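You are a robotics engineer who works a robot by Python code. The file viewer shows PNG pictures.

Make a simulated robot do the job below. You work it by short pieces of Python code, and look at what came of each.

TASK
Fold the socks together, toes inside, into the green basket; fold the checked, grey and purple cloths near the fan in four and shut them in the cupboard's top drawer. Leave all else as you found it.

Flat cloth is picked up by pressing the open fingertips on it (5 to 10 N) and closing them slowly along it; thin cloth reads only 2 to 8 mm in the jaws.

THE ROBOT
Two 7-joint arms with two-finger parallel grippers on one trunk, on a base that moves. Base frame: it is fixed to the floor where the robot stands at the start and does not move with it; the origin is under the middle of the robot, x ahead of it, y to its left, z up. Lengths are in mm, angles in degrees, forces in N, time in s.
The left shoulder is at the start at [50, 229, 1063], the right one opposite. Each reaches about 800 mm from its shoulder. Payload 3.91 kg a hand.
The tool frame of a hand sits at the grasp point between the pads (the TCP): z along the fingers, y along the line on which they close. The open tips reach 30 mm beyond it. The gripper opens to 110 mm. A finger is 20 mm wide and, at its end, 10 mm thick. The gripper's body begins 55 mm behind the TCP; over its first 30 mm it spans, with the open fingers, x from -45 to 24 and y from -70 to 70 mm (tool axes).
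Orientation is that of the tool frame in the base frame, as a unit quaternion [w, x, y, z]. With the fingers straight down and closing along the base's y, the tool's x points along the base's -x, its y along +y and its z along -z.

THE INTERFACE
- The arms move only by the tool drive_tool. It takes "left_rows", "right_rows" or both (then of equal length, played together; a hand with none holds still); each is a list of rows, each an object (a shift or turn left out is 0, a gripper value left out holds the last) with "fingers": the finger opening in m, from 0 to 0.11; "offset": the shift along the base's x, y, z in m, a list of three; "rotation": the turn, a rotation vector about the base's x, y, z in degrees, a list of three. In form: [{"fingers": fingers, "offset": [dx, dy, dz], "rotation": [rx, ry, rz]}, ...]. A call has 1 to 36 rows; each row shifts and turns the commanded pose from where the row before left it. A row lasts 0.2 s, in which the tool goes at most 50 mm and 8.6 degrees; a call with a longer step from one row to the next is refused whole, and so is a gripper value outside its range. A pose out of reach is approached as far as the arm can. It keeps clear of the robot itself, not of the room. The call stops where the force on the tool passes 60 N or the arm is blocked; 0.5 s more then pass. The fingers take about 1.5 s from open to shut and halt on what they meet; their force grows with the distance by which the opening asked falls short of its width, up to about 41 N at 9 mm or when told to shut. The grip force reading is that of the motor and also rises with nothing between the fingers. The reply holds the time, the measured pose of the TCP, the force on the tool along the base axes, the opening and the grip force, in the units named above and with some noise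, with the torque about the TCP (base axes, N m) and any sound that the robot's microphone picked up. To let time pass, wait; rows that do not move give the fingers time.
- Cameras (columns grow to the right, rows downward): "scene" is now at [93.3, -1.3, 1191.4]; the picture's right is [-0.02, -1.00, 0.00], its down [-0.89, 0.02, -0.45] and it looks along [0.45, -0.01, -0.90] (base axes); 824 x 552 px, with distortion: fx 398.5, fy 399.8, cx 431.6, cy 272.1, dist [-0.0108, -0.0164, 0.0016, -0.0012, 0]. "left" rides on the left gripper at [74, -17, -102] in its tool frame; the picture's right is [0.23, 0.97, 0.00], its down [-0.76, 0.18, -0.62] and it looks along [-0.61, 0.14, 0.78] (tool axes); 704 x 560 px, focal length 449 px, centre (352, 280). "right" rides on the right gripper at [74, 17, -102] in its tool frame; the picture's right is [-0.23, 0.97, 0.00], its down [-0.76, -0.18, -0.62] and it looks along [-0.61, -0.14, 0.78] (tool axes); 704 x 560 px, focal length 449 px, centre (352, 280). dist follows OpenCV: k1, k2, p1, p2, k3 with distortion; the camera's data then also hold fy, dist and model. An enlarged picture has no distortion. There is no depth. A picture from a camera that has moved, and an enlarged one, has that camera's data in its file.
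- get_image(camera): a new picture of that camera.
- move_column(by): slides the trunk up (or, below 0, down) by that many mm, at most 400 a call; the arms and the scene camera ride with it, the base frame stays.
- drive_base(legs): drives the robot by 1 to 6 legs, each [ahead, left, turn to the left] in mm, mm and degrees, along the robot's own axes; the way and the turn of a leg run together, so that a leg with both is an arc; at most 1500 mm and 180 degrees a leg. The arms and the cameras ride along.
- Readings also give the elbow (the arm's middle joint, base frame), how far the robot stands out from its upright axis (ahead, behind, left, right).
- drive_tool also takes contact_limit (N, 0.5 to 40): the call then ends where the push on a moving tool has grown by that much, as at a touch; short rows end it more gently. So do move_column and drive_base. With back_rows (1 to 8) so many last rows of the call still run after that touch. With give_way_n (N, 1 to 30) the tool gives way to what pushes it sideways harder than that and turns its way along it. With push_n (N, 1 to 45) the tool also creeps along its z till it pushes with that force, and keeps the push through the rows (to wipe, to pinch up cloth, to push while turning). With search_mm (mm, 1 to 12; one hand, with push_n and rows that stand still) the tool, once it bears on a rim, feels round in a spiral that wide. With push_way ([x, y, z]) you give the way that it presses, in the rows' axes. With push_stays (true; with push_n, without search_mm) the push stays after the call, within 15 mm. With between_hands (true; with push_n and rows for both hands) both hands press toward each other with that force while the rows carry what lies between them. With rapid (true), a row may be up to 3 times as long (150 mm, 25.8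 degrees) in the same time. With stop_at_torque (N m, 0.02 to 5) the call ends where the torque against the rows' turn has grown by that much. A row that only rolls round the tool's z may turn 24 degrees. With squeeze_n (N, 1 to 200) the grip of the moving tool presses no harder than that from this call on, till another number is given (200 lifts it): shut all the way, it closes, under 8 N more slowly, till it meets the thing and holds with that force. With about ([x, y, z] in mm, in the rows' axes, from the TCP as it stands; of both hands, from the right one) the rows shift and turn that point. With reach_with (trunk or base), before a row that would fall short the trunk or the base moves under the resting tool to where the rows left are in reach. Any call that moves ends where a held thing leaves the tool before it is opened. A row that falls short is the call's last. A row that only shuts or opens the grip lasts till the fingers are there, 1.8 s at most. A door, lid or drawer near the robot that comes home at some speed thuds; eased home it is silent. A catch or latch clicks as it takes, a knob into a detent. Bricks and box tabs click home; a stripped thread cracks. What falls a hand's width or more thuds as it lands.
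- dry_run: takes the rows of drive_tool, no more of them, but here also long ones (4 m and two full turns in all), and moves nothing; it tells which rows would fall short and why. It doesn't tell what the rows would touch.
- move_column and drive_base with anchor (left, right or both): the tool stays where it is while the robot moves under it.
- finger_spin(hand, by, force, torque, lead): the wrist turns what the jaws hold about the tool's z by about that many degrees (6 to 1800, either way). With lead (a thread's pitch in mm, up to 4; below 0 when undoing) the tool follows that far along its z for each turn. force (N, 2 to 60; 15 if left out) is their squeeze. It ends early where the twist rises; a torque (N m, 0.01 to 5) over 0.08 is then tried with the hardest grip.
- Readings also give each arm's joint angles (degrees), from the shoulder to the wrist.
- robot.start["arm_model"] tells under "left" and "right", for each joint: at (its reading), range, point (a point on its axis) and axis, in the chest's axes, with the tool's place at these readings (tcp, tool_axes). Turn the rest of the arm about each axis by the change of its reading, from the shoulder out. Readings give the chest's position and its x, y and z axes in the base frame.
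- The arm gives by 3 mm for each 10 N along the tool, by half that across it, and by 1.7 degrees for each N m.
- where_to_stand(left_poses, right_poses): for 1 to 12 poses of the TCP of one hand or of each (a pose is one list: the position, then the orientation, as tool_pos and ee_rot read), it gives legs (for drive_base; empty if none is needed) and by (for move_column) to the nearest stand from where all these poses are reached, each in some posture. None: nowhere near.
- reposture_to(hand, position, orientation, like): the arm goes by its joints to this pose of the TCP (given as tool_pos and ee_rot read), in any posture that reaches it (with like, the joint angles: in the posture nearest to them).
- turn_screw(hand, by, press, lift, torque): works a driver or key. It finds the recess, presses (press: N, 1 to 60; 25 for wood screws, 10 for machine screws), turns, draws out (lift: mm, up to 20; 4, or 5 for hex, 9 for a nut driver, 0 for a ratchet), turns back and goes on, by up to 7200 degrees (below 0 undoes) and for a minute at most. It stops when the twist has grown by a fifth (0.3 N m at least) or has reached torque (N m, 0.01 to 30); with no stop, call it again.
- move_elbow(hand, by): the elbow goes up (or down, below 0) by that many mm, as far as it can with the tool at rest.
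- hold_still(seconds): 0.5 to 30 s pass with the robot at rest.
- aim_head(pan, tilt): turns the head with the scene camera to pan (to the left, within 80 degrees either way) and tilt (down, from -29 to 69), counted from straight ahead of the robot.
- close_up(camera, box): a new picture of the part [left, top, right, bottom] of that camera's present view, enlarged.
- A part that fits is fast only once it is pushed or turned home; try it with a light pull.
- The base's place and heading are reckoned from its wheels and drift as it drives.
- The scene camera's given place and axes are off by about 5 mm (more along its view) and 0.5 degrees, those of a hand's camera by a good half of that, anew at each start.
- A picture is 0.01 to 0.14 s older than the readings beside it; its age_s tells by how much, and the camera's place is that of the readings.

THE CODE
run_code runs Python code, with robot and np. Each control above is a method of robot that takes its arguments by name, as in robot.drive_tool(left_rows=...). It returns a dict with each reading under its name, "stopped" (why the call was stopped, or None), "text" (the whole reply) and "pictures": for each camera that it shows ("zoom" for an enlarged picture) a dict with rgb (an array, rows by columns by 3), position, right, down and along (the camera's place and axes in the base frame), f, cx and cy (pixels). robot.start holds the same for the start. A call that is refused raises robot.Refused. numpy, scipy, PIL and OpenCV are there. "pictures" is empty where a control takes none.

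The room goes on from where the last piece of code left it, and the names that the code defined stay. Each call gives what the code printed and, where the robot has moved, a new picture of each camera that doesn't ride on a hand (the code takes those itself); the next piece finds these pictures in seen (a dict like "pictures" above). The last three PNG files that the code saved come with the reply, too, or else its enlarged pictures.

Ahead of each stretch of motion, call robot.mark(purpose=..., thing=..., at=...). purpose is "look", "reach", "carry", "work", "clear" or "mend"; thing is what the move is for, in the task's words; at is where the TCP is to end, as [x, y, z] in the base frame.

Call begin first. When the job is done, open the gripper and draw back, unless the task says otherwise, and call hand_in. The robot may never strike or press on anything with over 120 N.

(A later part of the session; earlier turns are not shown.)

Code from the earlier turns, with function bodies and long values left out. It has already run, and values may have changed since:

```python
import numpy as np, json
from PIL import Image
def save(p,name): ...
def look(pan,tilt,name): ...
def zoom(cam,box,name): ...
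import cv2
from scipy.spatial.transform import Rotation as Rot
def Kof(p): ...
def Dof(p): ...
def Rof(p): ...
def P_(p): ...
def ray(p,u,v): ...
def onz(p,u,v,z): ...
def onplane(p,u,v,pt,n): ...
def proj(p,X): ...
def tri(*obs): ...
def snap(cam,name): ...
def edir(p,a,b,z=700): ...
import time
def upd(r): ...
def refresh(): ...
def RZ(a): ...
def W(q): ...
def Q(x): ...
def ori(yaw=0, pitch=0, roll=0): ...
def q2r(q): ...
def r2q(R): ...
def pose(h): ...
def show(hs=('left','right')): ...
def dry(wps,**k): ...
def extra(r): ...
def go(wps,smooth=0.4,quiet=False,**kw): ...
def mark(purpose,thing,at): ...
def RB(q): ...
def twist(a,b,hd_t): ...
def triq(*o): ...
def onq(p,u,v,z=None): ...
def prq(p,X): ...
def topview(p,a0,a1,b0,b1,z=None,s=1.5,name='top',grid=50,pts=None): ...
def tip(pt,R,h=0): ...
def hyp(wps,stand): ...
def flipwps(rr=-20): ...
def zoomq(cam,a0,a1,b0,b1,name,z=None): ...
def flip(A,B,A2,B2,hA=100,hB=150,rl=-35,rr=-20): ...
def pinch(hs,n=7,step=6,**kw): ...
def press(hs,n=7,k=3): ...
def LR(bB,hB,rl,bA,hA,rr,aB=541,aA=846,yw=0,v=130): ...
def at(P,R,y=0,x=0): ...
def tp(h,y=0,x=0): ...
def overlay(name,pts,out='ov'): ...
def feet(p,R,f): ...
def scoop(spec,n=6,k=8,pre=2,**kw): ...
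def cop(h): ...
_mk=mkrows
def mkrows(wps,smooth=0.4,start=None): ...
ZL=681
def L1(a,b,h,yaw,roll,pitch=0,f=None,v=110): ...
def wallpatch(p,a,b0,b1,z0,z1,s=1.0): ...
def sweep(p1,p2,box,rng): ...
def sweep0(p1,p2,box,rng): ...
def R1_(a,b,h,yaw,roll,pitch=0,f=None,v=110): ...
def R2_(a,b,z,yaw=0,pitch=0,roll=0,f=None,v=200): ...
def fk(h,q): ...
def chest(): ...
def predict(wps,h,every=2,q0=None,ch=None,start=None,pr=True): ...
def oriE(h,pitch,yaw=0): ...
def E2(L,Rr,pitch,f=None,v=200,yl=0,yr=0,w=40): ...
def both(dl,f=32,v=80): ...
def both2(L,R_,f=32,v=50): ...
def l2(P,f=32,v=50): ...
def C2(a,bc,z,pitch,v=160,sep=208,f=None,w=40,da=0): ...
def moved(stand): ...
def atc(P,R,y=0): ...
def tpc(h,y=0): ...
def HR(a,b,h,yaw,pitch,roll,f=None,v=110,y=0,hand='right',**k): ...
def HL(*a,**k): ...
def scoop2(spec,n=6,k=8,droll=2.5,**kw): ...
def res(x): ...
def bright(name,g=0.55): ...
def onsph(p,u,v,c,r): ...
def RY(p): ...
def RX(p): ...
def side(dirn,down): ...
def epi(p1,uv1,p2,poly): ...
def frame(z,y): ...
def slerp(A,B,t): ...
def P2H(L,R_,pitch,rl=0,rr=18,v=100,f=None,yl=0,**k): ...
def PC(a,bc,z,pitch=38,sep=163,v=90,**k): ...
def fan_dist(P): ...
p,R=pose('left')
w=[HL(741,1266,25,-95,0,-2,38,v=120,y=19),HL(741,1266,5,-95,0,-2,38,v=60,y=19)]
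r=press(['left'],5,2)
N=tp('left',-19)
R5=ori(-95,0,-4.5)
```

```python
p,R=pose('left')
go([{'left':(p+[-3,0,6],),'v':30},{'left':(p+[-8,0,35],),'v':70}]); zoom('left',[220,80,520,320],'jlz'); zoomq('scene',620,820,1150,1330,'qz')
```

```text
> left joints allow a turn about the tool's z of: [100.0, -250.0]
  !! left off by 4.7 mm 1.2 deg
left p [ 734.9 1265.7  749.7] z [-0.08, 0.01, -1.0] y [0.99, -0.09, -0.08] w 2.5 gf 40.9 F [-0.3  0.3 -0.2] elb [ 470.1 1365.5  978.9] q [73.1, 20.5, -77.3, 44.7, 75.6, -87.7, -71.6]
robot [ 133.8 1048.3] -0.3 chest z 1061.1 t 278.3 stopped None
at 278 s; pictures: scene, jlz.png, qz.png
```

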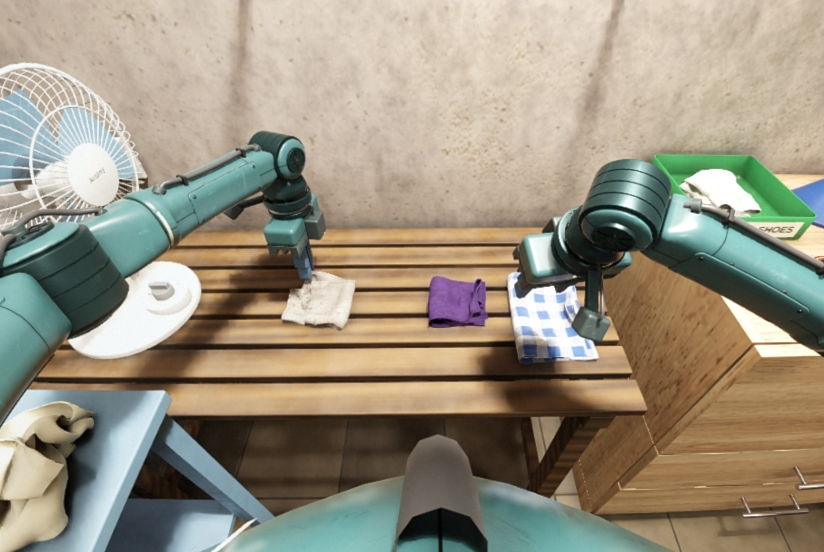

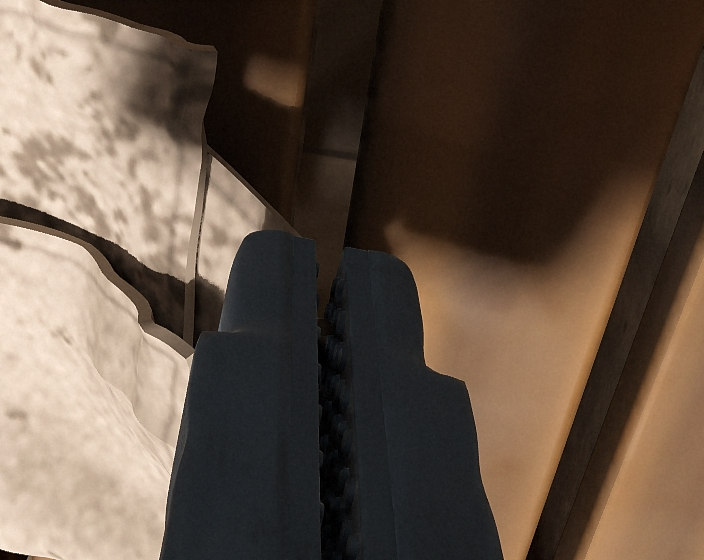

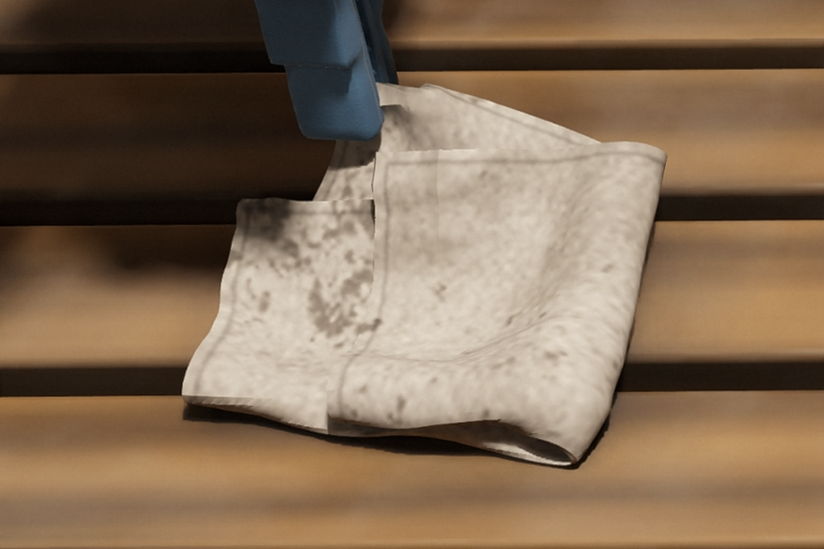

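```python
La=oriE('left',8);Lb=oriE('left',20);Ra=RZ(-5)*RX(38)*RY(12)*ori(50);Rb=side(85,15)
w=[{'left':(at([700,1250,ZL+170],La),La),'right':(at([615,980,835],Ra),Ra,40),'v':130},{'left':(at([650,1215,ZL+305],Lb),Lb),'right':(at([625,1050,840],Rb),Rb,40),'v':130}]
r=dry(w); o=predict(w,'right',4); o=predict(w,'left',4)
if 'every row' in r['text']:
    mark("carry","grey cloth",w[-1]['left'][0]); go(w,smooth=0.8); time.sleep(3)
    snap('left','jl'); snap('right','jr'); zoom('scene',[250,150,420,340],'qz')
```

```text
dry 15 rows: every row is in reach
r 0 tcp [595. 903. 849.] elb [389. 624. 936.] wr [ 516.  883. 1021.] q [ 57.  42. -59. 119.  51. -92.  53.] err 0
r 4 tcp [603. 944. 855.] elb [379. 619. 929.] wr [ 540.  859. 1013.] q [ 54.  43. -55. 115.  65. -74.  28.] err 0
r 8 tcp [612. 981. 855.] elb [366. 624. 904.] wr [563. 841. 973.] q [ 47.  41. -51. 108.  80. -57.  -6.] err 0
r 12 tcp [ 620. 1013.  849.] elb [357. 658. 862.] wr [595. 836. 912.] q [ 38.  34. -44.  96. 103. -52. -52.] err 0
r 14 tcp [ 622. 1021.  848.] elb [359. 674. 851.] wr [606. 838. 897.] q [ 37.  30. -42.  91. 108. -55. -64.] err 0
l 0 tcp [ 733. 1265.  756.] elb [ 468. 1373.  981.] wr [ 746. 1264.  946.] q [ 73.  22. -77.  48.  76. -88. -70.] err 0
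l 4 tcp [ 707. 1255.  842.] elb [ 449. 1429. 1008.] wr [ 693. 1255. 1032.] q [ 77.  33. -74.  74.  75. -92. -52.] err 0
l 8 tcp [ 678. 1239.  923.] elb [ 439. 1451. 1036.] wr [ 639. 1239. 1109.] q [ 83.  38. -71.  90.  75. -97. -41.] err 0
l 12 tcp [ 647. 1220.  996.] elb [ 438. 1455. 1064.] wr [ 587. 1220. 1176.] q [  89.   39.  -67.  100.   77. -102.  -33.] err 0
l 14 tcp [ 640. 1215. 1014.] elb [ 438. 1454. 1072.] wr [ 575. 1215. 1193.] q [  91.   39.  -67.  101.   77. -104.  -31.] err 0
  > left joints allow a turn about the tool's z of: [140.0, -200.0]
  > right joints allow a turn about the tool's z of: [270.0, -110.0]
left p [ 640.3 1215.1 1014.5] z [0.34, 0.0, -0.94] y [0.94, -0.0, 0.34] w 2.5 gf 41.1 F [ 0.1  0.2 -0.3] elb [ 437.4 1454.6 1074.1] q [92.0, 38.6, -67.6, 101.1, 77.8, -103.2, -31.6]
right p [ 622.  1021.   848.1] z [0.09, 0.96, -0.26] y [-1.0, 0.09, -0.0] w 41.0 gf 0.1 F [ 0.5 -0.2  0.4] elb [358.  672.6 848. ] q [37.1, 30.2, -41.3, 91.7, 107.7, -54.8, -63.6]
robot [ 133.8 1048.3] -0.3 chest z 1057.6 t 282.1 stopped None
at 287 s; pictures: scene, jl.png, jr.png, qz.png
```

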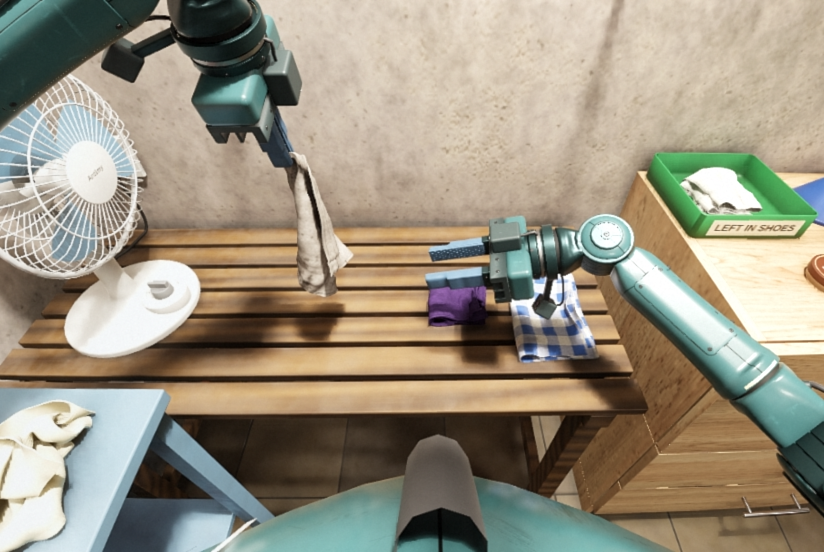

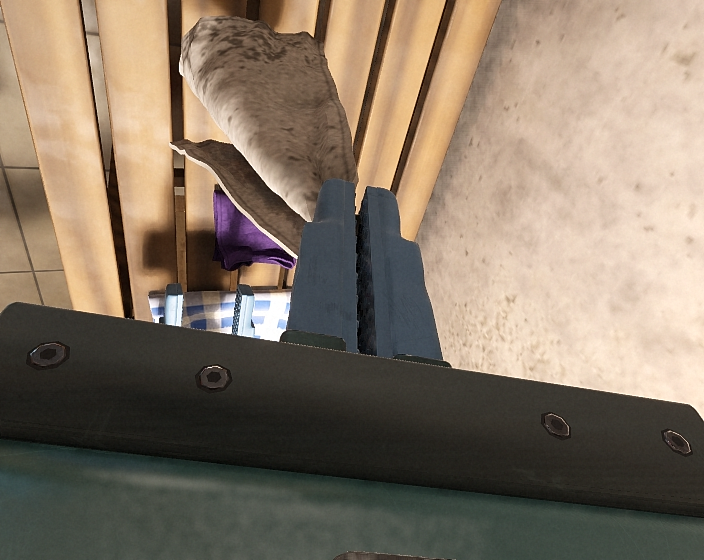

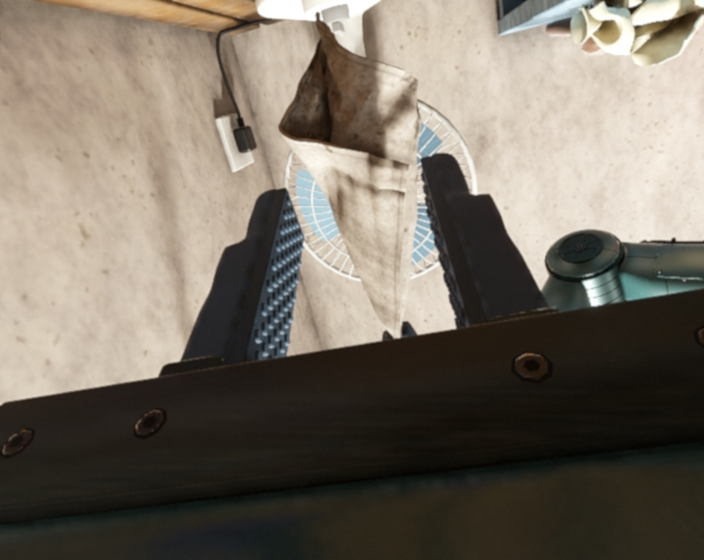

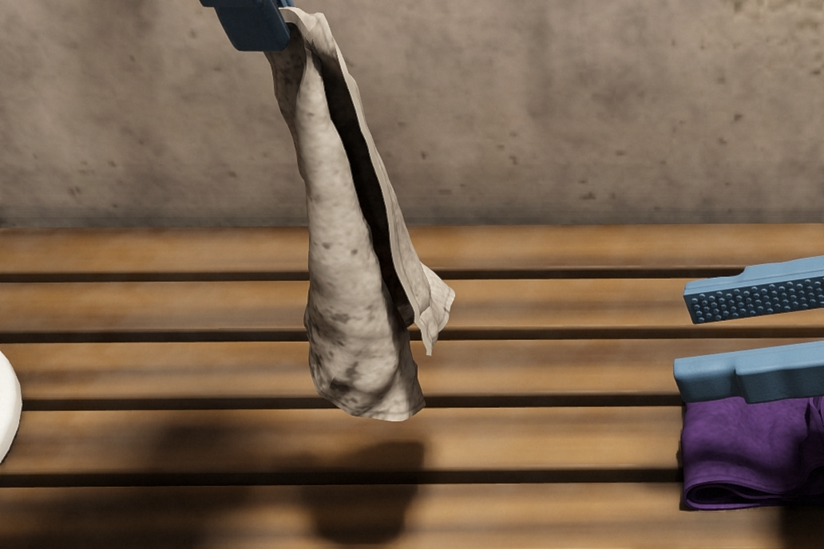

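```python
time.sleep(2)
zoom('right',[240,0,470,240],'jrz'); zoom('left',[150,0,390,280],'jlz'); zoom('scene',[280,220,380,310],'qz2')
print('S',triq(('qz',429,356),('jl',171,143),('jr',408,165)))
print('fold',triq(('qz',455,293),('jr',279,130)),'other',triq(('qz',424,405),('jr',417,79)))
```

```text
S (array([ 605.8, 1166.5,  847.5]), [3.6, 7.1, 4.8])
fold (array([ 680.6, 1166.9,  817.1]), [1.5, 1.5]) other (array([ 602.9, 1171. ,  810.7]), [6.2, 6.2])
at 287 s; pictures: jrz.png, jlz.png, qz2.png
```

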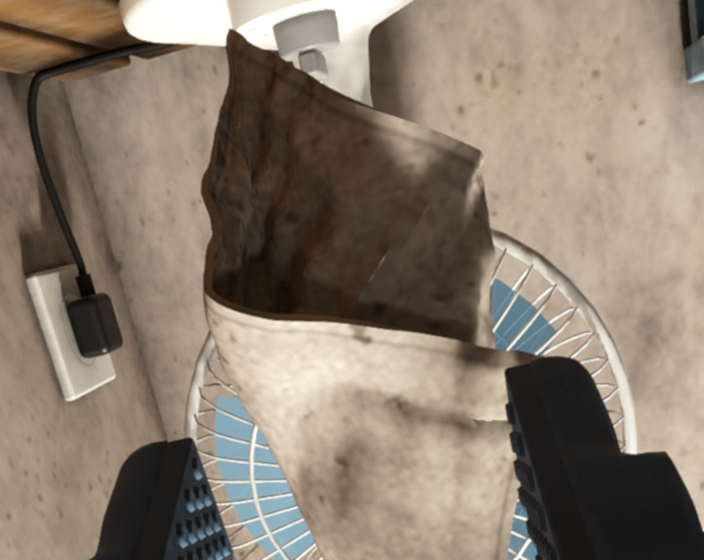

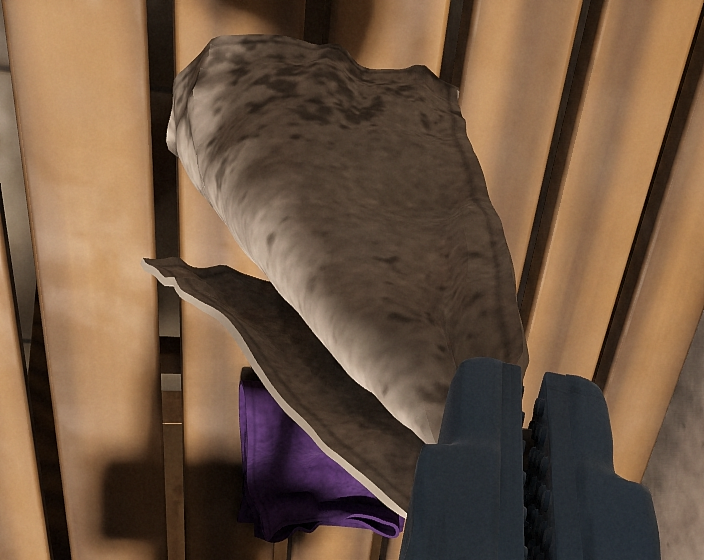

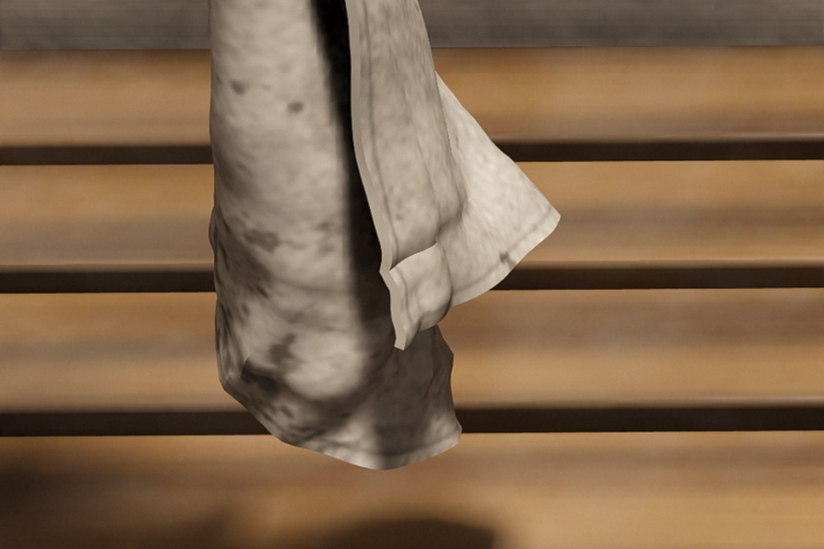

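```python
r=upd(robot.hold_still(seconds=3))
ims=[]
for i in range(3):
    ims.append(robot.close_up(camera='scene',box=[280,220,380,310])['pictures']['zoom']['rgb'].astype(float)); time.sleep(0.3)
print([np.abs(ims[i]-ims[0]).mean().round(1) for i in(1,2)])
zoom('right',[240,0,470,240],'jrz'); zoom('left',[150,0,390,280],'jlz'); zoom('scene',[280,220,380,310],'qz2')
```

```text
[np.float64(1.1), np.float64(1.1)]
at 290 s; pictures: scene, jrz.png, jlz.png, qz2.png
```

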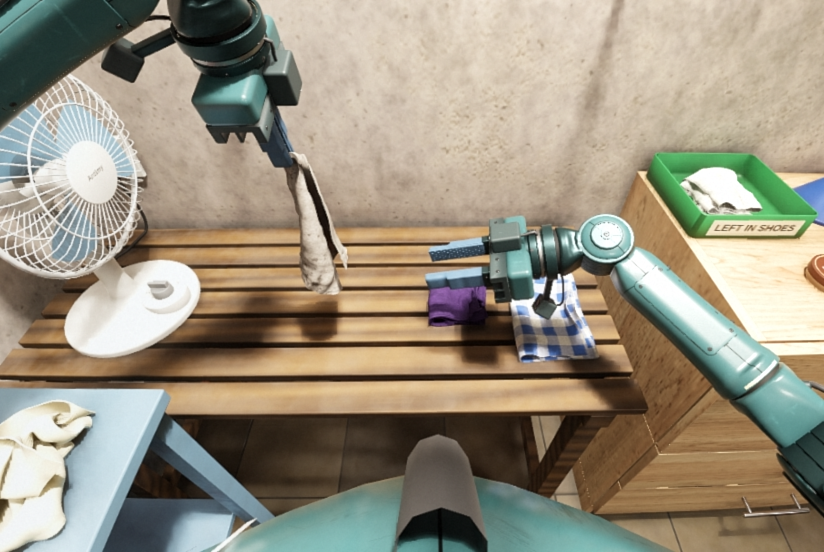

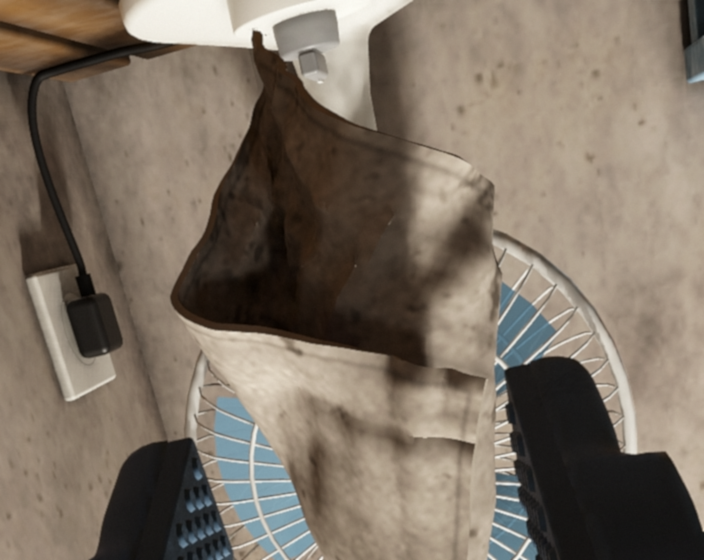

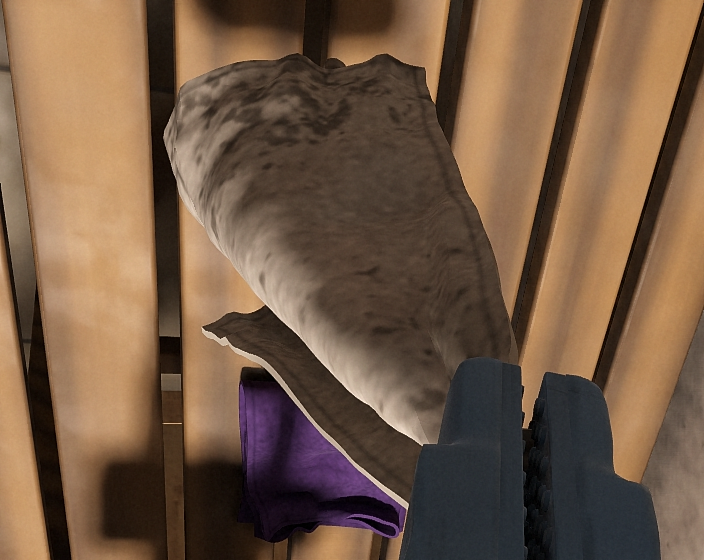

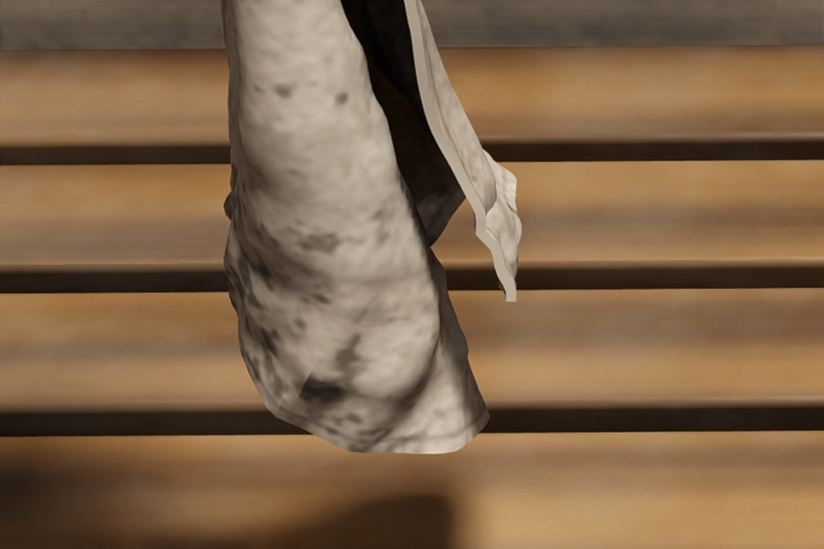

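```python
import time, inspect
show()
```

```text
left p [ 640.4 1215.1 1014.2] z [0.34, 0.0, -0.94] y [0.94, -0.0, 0.34] w 2.5 gf 40.7 F [-0.1  0.5 -0.2] elb [ 437.4 1454.6 1074.1] q [92.0, 38.6, -67.6, 101.0, 77.8, -103.2, -31.6]
right p [ 622.  1020.9  847.9] z [0.09, 0.96, -0.25] y [-1.0, 0.09, -0.0] w 41.0 gf 0.0 F [ 0.7 -0.3  0.3] elb [358.  672.6 848. ] q [37.1, 30.3, -41.4, 91.7, 107.7, -54.7, -63.5]
robot [ 133.8 1048.3] -0.3 chest z 1057.6 t 289.8 stopped None
at 290 s; pictures: none, as the robot has not moved
```

```python
a=snap('scene','c0');b=snap('left','c0l');c=snap('right','c0r')
```

```text
at 290 s; pictures: c0.png, c0l.png, c0r.png
```

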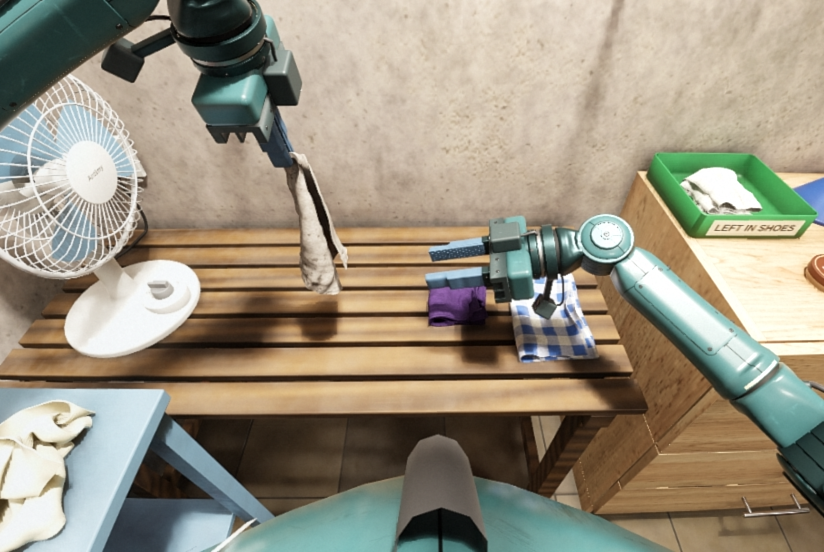

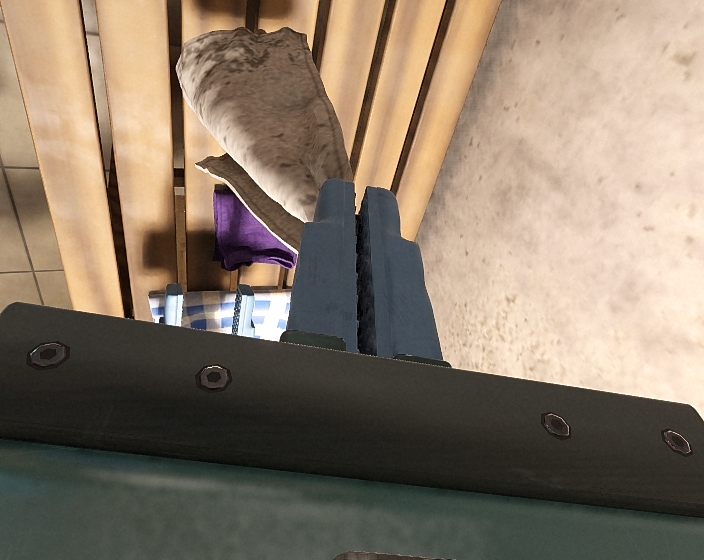

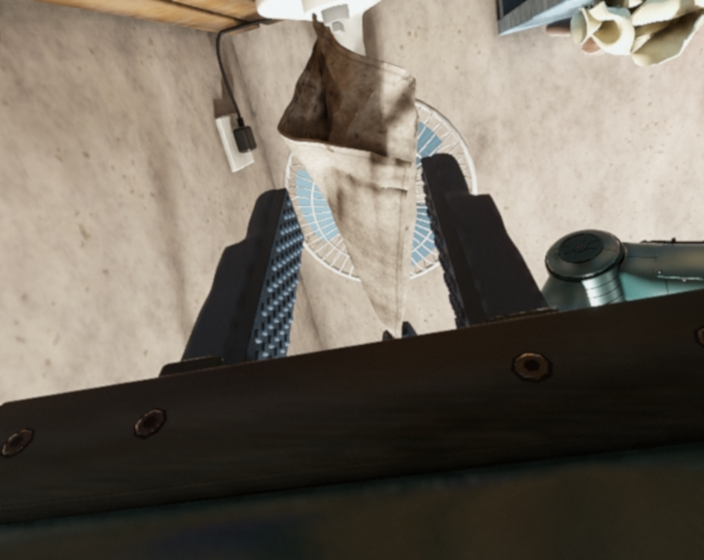

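```python
zoom('scene',[265,190,385,310],'c0z');zoom('left',[160,110,320,270],'c0lz');zoom('right',[260,60,460,260],'c0rz')
print(triq(('qz2',510,301),('jlz',202,328),('jrz',486,378)))
```

```text
(array([ 610.9, 1158.3,  847.8]), [2.3, 2.6, 3.9])
at 290 s; pictures: c0z.png, c0lz.png, c0rz.png
```

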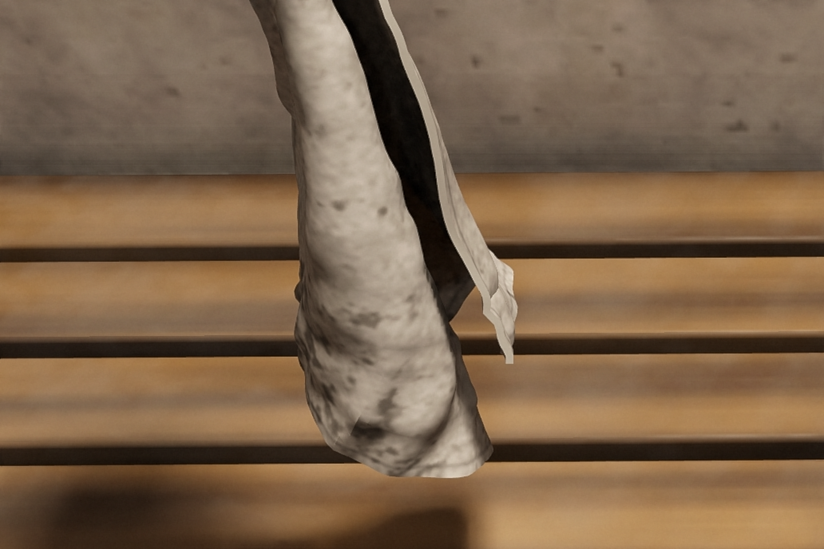

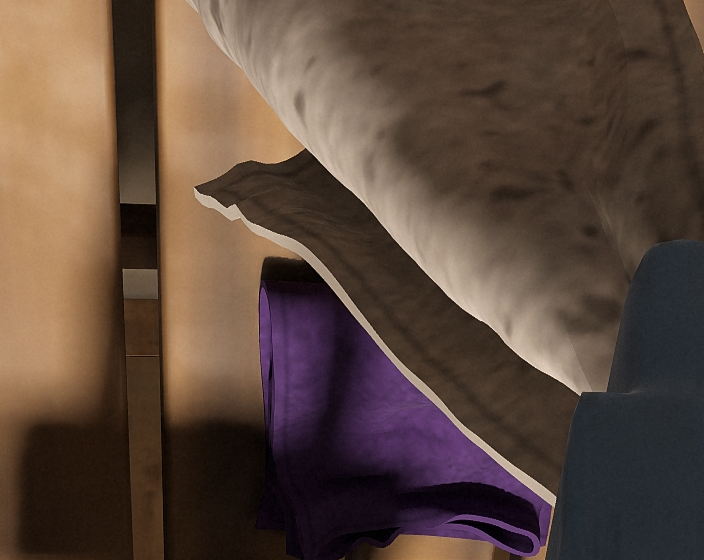

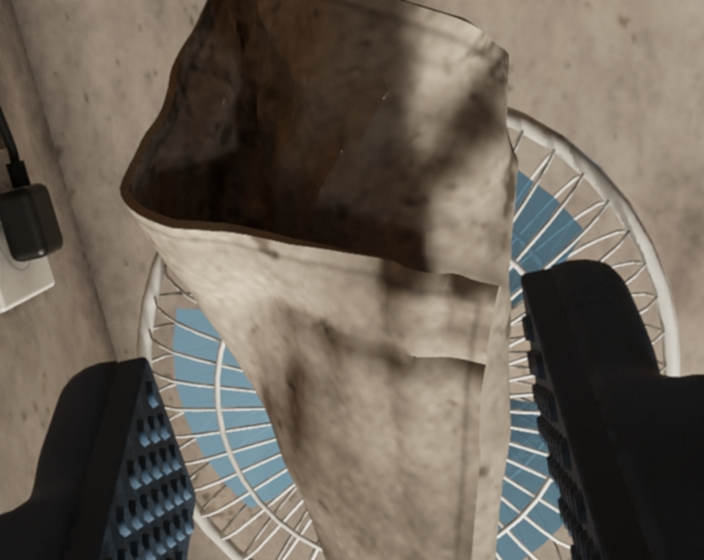

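```python
print('S',triq(('c0z',510,362),('c0lz',196,188),('c0rz',498,287)))
print('S sl',triq(('c0z',510,362),('c0lz',196,188)),'sr',triq(('c0z',510,362),('c0rz',498,287)),'lr',triq(('c0lz',196,188),('c0rz',498,287)))
print('crease',triq(('c0z',487,312),('c0lz',234,213),('c0rz',486,364)))
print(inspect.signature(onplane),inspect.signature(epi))
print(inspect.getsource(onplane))
# flap lower edge: right cam pts on plane b=1160
for uv in [(498,287),(380,258),(250,238),(140,215),(122,190),(486,364),(475,550)]:
    print(uv,[onplane('c0rz',*uv,[0,b,0],[0,1,0]).round() for b in (1158,1170)])
```

```text
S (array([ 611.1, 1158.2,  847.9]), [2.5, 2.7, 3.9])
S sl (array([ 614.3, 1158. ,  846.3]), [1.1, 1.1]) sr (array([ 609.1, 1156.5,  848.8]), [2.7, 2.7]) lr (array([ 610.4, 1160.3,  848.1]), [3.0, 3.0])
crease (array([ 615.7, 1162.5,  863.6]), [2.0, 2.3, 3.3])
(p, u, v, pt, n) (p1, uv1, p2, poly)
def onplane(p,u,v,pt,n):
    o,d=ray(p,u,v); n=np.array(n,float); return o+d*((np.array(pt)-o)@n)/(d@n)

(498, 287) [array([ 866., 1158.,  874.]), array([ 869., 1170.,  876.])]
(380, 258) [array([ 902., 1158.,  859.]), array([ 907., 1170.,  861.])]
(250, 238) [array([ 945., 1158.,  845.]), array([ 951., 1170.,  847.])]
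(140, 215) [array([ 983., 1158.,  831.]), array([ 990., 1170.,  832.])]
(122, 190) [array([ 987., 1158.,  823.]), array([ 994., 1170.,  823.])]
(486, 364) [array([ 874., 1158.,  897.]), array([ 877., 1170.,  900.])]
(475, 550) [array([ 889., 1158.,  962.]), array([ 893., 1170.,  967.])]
at 290 s; pictures: none, as the robot has not moved
```

```python
def onb(pic,u,v,b): return Q(onplane(pic,u,v,W([0,b,0]),W([0,1,0])))
def ona(pic,u,v,a): return Q(onplane(pic,u,v,W([a,0,0]),W([1,0,0])))
for uv in [(498,287),(380,258),(250,238),(140,215),(122,190),(486,364),(475,550),(510,60),(515,150)]:
    print(uv,[onb('c0rz',*uv,b).round() for b in (1158,1170,1185)])
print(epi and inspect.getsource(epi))
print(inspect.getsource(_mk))
```

```text
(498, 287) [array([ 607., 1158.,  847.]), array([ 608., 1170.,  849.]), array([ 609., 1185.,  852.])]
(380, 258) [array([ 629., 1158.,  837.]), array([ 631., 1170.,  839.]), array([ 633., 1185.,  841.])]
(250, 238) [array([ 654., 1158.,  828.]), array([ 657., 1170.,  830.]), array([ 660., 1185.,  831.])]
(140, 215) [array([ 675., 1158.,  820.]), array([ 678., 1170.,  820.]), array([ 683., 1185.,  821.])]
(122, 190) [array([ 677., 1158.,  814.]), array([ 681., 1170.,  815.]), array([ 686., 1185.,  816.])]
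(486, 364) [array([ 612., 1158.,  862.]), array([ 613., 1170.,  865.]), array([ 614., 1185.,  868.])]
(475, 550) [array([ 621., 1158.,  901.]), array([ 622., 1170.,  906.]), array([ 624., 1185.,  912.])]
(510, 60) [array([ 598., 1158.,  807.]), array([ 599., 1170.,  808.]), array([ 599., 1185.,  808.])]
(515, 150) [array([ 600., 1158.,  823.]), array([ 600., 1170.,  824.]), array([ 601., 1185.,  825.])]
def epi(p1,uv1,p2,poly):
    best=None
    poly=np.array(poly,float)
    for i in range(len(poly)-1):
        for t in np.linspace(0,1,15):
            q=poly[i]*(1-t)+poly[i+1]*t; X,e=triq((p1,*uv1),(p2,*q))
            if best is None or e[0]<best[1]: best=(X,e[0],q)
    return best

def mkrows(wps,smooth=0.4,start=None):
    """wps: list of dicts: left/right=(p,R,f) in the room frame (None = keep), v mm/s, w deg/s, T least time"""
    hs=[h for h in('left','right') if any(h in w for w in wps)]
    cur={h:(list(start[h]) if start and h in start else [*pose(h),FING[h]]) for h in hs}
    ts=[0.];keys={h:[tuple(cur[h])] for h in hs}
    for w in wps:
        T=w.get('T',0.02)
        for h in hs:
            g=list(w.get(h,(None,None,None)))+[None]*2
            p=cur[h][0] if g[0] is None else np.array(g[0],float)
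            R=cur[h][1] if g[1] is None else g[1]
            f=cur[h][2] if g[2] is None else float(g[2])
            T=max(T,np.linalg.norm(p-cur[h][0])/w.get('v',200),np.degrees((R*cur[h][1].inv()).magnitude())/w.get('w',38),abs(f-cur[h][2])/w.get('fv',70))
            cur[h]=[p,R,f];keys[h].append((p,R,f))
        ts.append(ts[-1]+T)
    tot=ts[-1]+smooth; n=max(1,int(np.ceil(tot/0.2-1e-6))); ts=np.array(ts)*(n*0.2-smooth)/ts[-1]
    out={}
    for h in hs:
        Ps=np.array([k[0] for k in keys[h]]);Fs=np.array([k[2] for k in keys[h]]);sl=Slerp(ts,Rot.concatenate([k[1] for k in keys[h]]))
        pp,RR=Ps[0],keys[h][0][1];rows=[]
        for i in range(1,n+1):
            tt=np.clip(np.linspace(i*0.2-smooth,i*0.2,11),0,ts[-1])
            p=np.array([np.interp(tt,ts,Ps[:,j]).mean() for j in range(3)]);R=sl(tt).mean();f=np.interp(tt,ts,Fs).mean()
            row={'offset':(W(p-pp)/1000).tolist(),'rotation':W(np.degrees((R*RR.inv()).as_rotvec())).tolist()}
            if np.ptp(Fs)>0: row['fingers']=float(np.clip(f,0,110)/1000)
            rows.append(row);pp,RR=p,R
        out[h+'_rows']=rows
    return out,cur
at 290 s; pictures: none, as the robot has not moved
```

```python
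S=np.array([611.,1158.5,848.])
def gR(hd,dn,tilt):
    R=side(hd,dn); z=R.apply([0,0,1]); return Rot.from_rotvec(z*np.radians(tilt))*R
for hd,dn in[(12,12),(22,12),(32,12)]:
    R=gR(hd,dn,-12); print(hd,'z',R.apply([0,0,1]).round(2),'y',R.apply([0,1,0]).round(2))
    R1=slerp(pose('right')[1],R,0.6)
    wps=[{'right':(at([585,1110,850],R1),R1,30)},{'right':(at([586,1150,858],R),R,24)},{'right':(at([630,1160,855],R),R,24)}]
    dry(wps); predict(wps,'right',5)
```

```text
12 z [ 1.   0.2 -0.2] y [-0.2  0.9 -0.2]
dry 13 rows: every row is in reach
r 0 tcp [ 619. 1024.  848.] elb [354. 670. 846.] wr [596. 842. 897.] q [ 36.  31. -42.  94. 106. -52. -61.] err 0
r 5 tcp [ 572. 1080.  856.] elb [280. 733. 776.] wr [448. 945. 906.] q [ 17.  18. -42. 122.  20. -45.   1.] err 0
r 10 tcp [ 571. 1145.  863.] elb [189. 925. 766.] wr [ 391. 1102.  903.] q [ -1. -17. -47. 110. -50. -50.  18.] err 0
r 12 tcp [ 601. 1154.  861.] elb [212. 939. 773.] wr [ 420. 1115.  901.] q [  3. -20. -44. 103. -51. -49.  20.] err 0
22 z [ 0.9  0.4 -0.2] y [-0.4  0.9 -0.2]
dry 12 rows: every row is in reach
r 0 tcp [ 619. 1024.  848.] elb [354. 670. 846.] wr [596. 842. 897.] q [ 36.  31. -42.  94. 106. -52. -61.] err 0
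r 5 tcp [ 569. 1086.  857.] elb [282. 733. 776.] wr [448. 947. 905.] q [ 17.  18. -43. 121.  21. -44.  -1.] err 0
r 10 tcp [ 593. 1147.  862.] elb [222. 900. 761.] wr [ 421. 1077.  901.] q [  5. -13. -44. 109. -33. -47.  10.] err 0
r 11 tcp [ 603. 1149.  861.] elb [230. 902. 763.] wr [ 430. 1079.  901.] q [  7. -13. -43. 107. -32. -47.  11.] err 0
32 z [ 0.8  0.5 -0.2] y [-0.6  0.8 -0.2]
dry 10 rows: every row is in reach
r 0 tcp [ 618. 1025.  849.] elb [354. 670. 846.] wr [595. 843. 897.] q [ 36.  31. -42.  94. 105. -52. -61.] err 0
r 5 tcp [ 566. 1102.  860.] elb [272. 760. 766.] wr [438. 969. 905.] q [ 15.  13. -43. 121.  13. -45.  -0.] err 0
r 9 tcp [ 605. 1144.  861.] elb [259. 859. 760.] wr [ 448. 1046.  901.] q [ 12.  -5. -43. 110. -13. -46.   4.] err 0
at 290 s; pictures: scene
```

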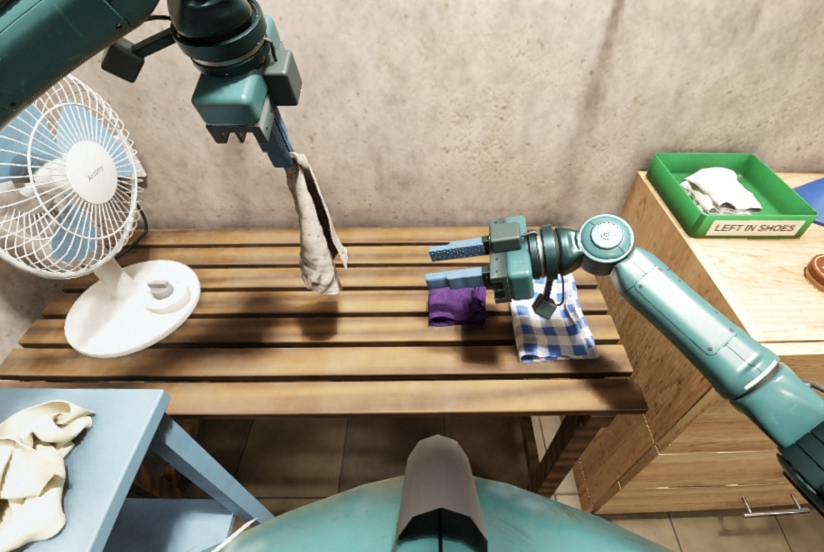

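```python
RG=gR(24,12,-12); zg=RG.apply([0,0,1]); yg=RG.apply([0,1,0])
mark('reach','grey cloth, second corner',at([630,1160,855],RG))
R1=slerp(pose('right')[1],RG,0.6)
go([{'right':(at([588,1105,850],R1),R1,30),'w':34},{'right':(at([592,1147,858],RG),RG,24),'w':30,'v':90}])
print('tips',tp('right'))
robot.hold_still(seconds=0.5)
snap('scene','c1');zoom('scene',[275,200,395,320],'c1z');zoom('left',[130,90,290,250],'c1lz');snap('right','c1r')
```

```text
> right joints allow a turn about the tool's z of: [0.0, -310.0]
right p [ 565.  1134.7  863.7] z [0.89, 0.4, -0.21] y [-0.44, 0.88, -0.2] w 25.0 gf 0.1 F [0.3 0.1 0.5] elb [258.8 833.  761.2] q [12.2, 0.3, -54.2, 115.8, -31.4, -56.1, 24.7]
robot [ 133.8 1048.3] -0.3 chest z 1061.2 t 293.3 stopped None
tips [ 591.8 1146.6  857.3]
at 295 s; pictures: scene, c1z.png, c1lz.png, c1r.png
```

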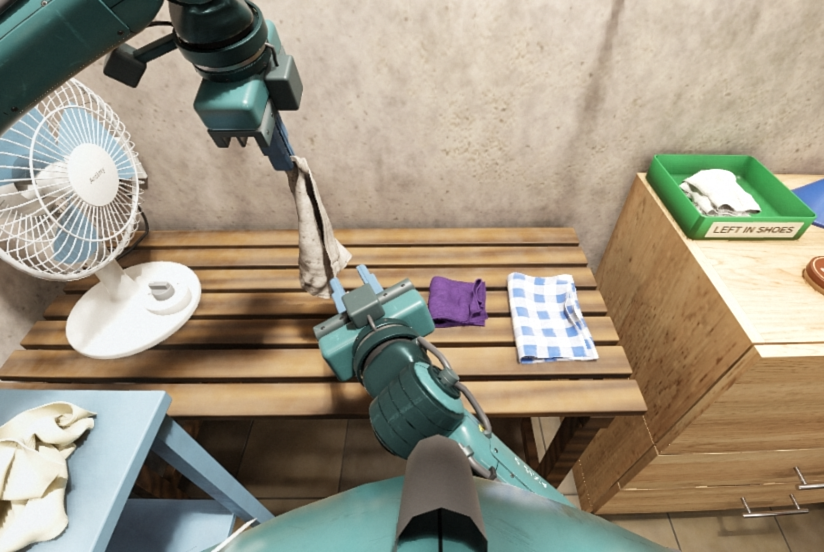

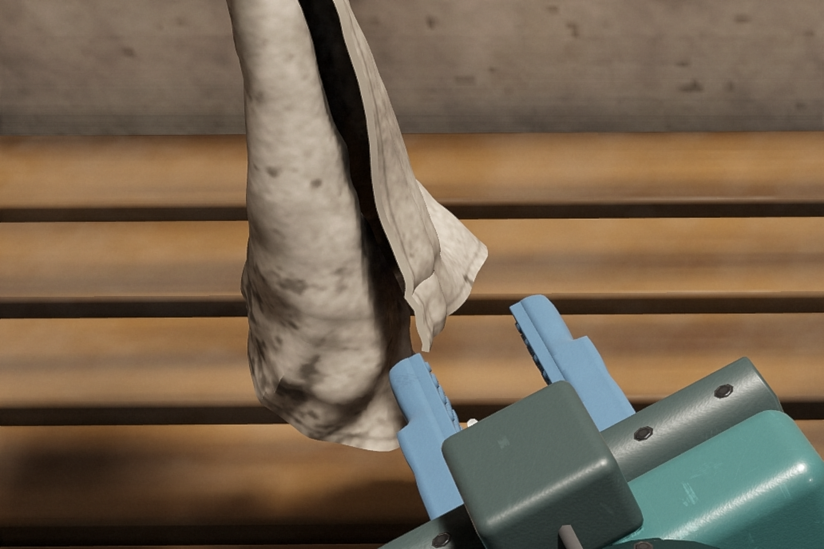

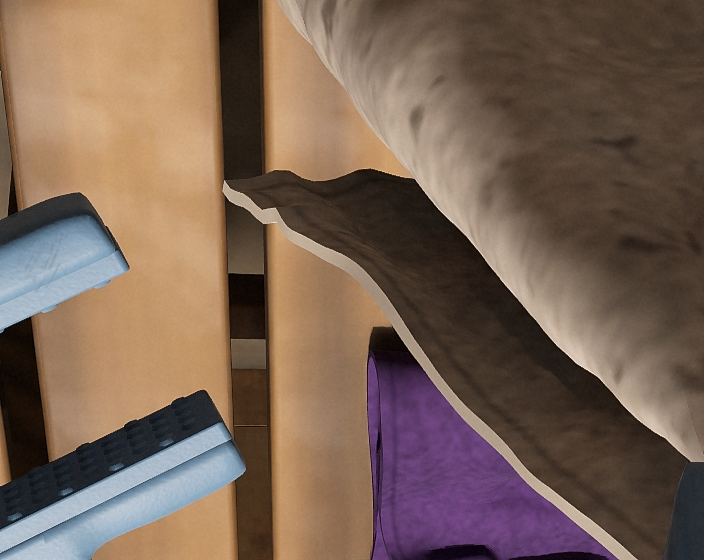

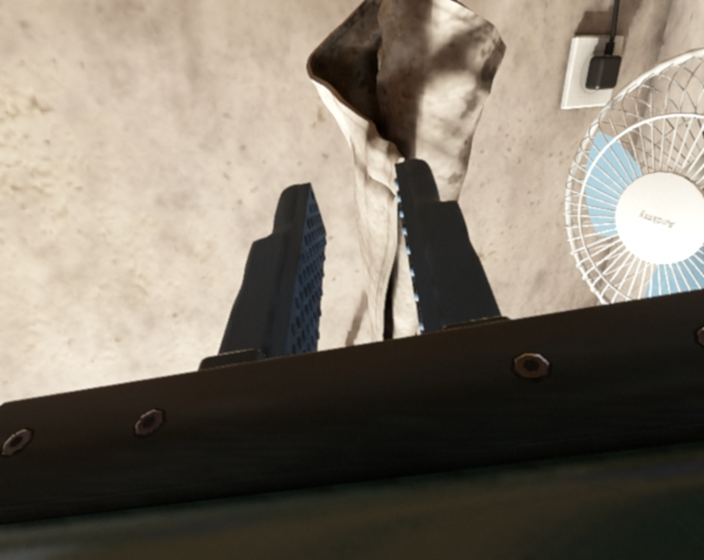

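```python
print('S',triq(('c1z',427,350),('c1lz',225,182)))
print('crease',triq(('c1z',407,297),('c1lz',275,212)))
print('Lfinger top inner',triq(('c1z',418,354),('c1lz',130,268)))
print('Rfinger top inner',triq(('c1z',511,306),('c1lz',222,423)))
print('model',tp('right',12.5,-9),tp('right',-12.5,-9))
print('fold low',triq(('c1z',487,252),('c1r',309,68)))
time.sleep(1.0)
zoom('scene',[275,200,395,320],'c2z');zoom('left',[130,90,290,250],'c2lz');zoom('right',[290,80,470,260],'c2rz')
```

```text
S (array([ 602.8, 1168.8,  846. ]), [3.1, 3.1])
crease (array([ 608.7, 1172.1,  861.6]), [2.4, 2.4])
Lfinger top inner (array([ 586.6, 1163.8,  863.4]), [0.6, 0.6])
Rfinger top inner (array([ 599.1, 1139.8,  869. ]), [0.7, 0.7])
model [ 587.3 1160.   863.4] [ 598.2 1138.1  868.4]
fold low (array([ 679.7, 1164.9,  815.5]), [0.3, 0.3])
at 295 s; pictures: c2z.png, c2lz.png, c2rz.png
```

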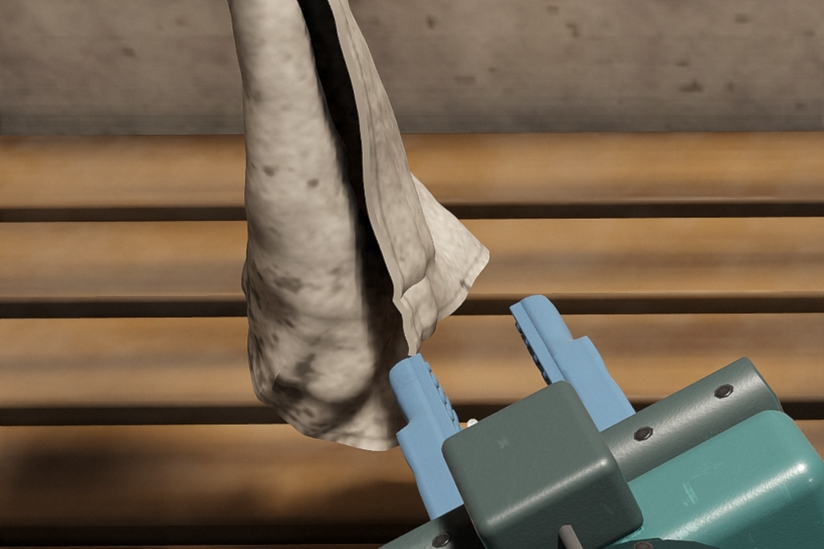

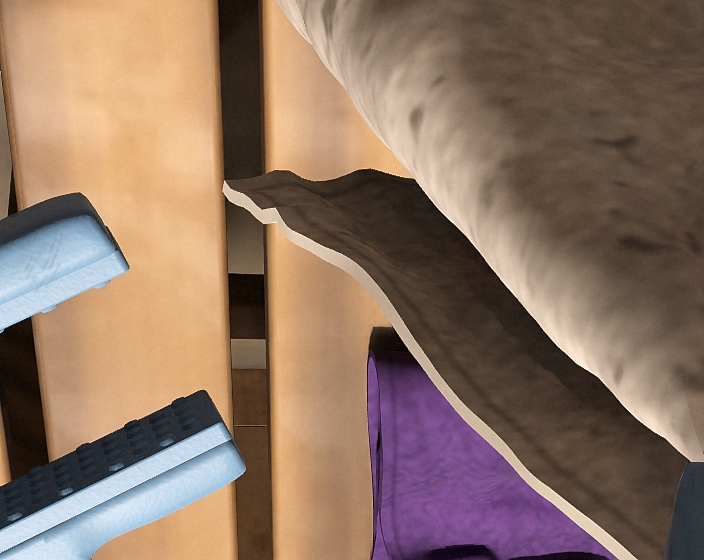

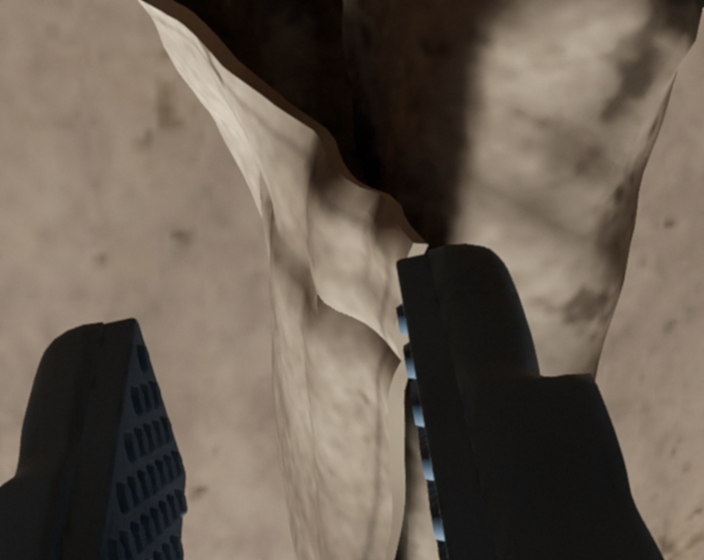

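```python
ims=[]
for i in range(6):
    upd(robot.hold_still(seconds=0.7))
    p=robot.close_up(camera='left',box=[130,90,290,250])['pictures']['zoom']; ims.append(cv2.resize(p['rgb'][60:460,:560],None,fx=0.6,fy=0.6))
Image.fromarray(np.vstack([np.hstack(ims[:3]),np.hstack(ims[3:])])).save('seq.png')
zoom('scene',[275,200,395,320],'c3z');zoom('left',[130,90,290,250],'c3lz');show()
```

```text
left p [ 639.6 1214.8 1014.1] z [0.34, 0.0, -0.94] y [0.94, -0.0, 0.34] w 2.5 gf 40.9 F [-0.2  0.3 -0.2] elb [ 437.2 1455.7 1076.3] q [91.6, 38.8, -67.8, 101.5, 77.6, -102.9, -31.3]
right p [ 565.1 1134.6  864. ] z [0.89, 0.4, -0.21] y [-0.44, 0.88, -0.2] w 25.0 gf 0.0 F [0.4 0.1 0.1] elb [258.8 833.  761.2] q [12.3, 0.3, -54.2, 115.8, -31.3, -56.1, 24.6]
robot [ 133.8 1048.3] -0.3 chest z 1061.2 t 299.4 stopped None
at 299 s; pictures: scene, seq.png, c3z.png, c3lz.png
```

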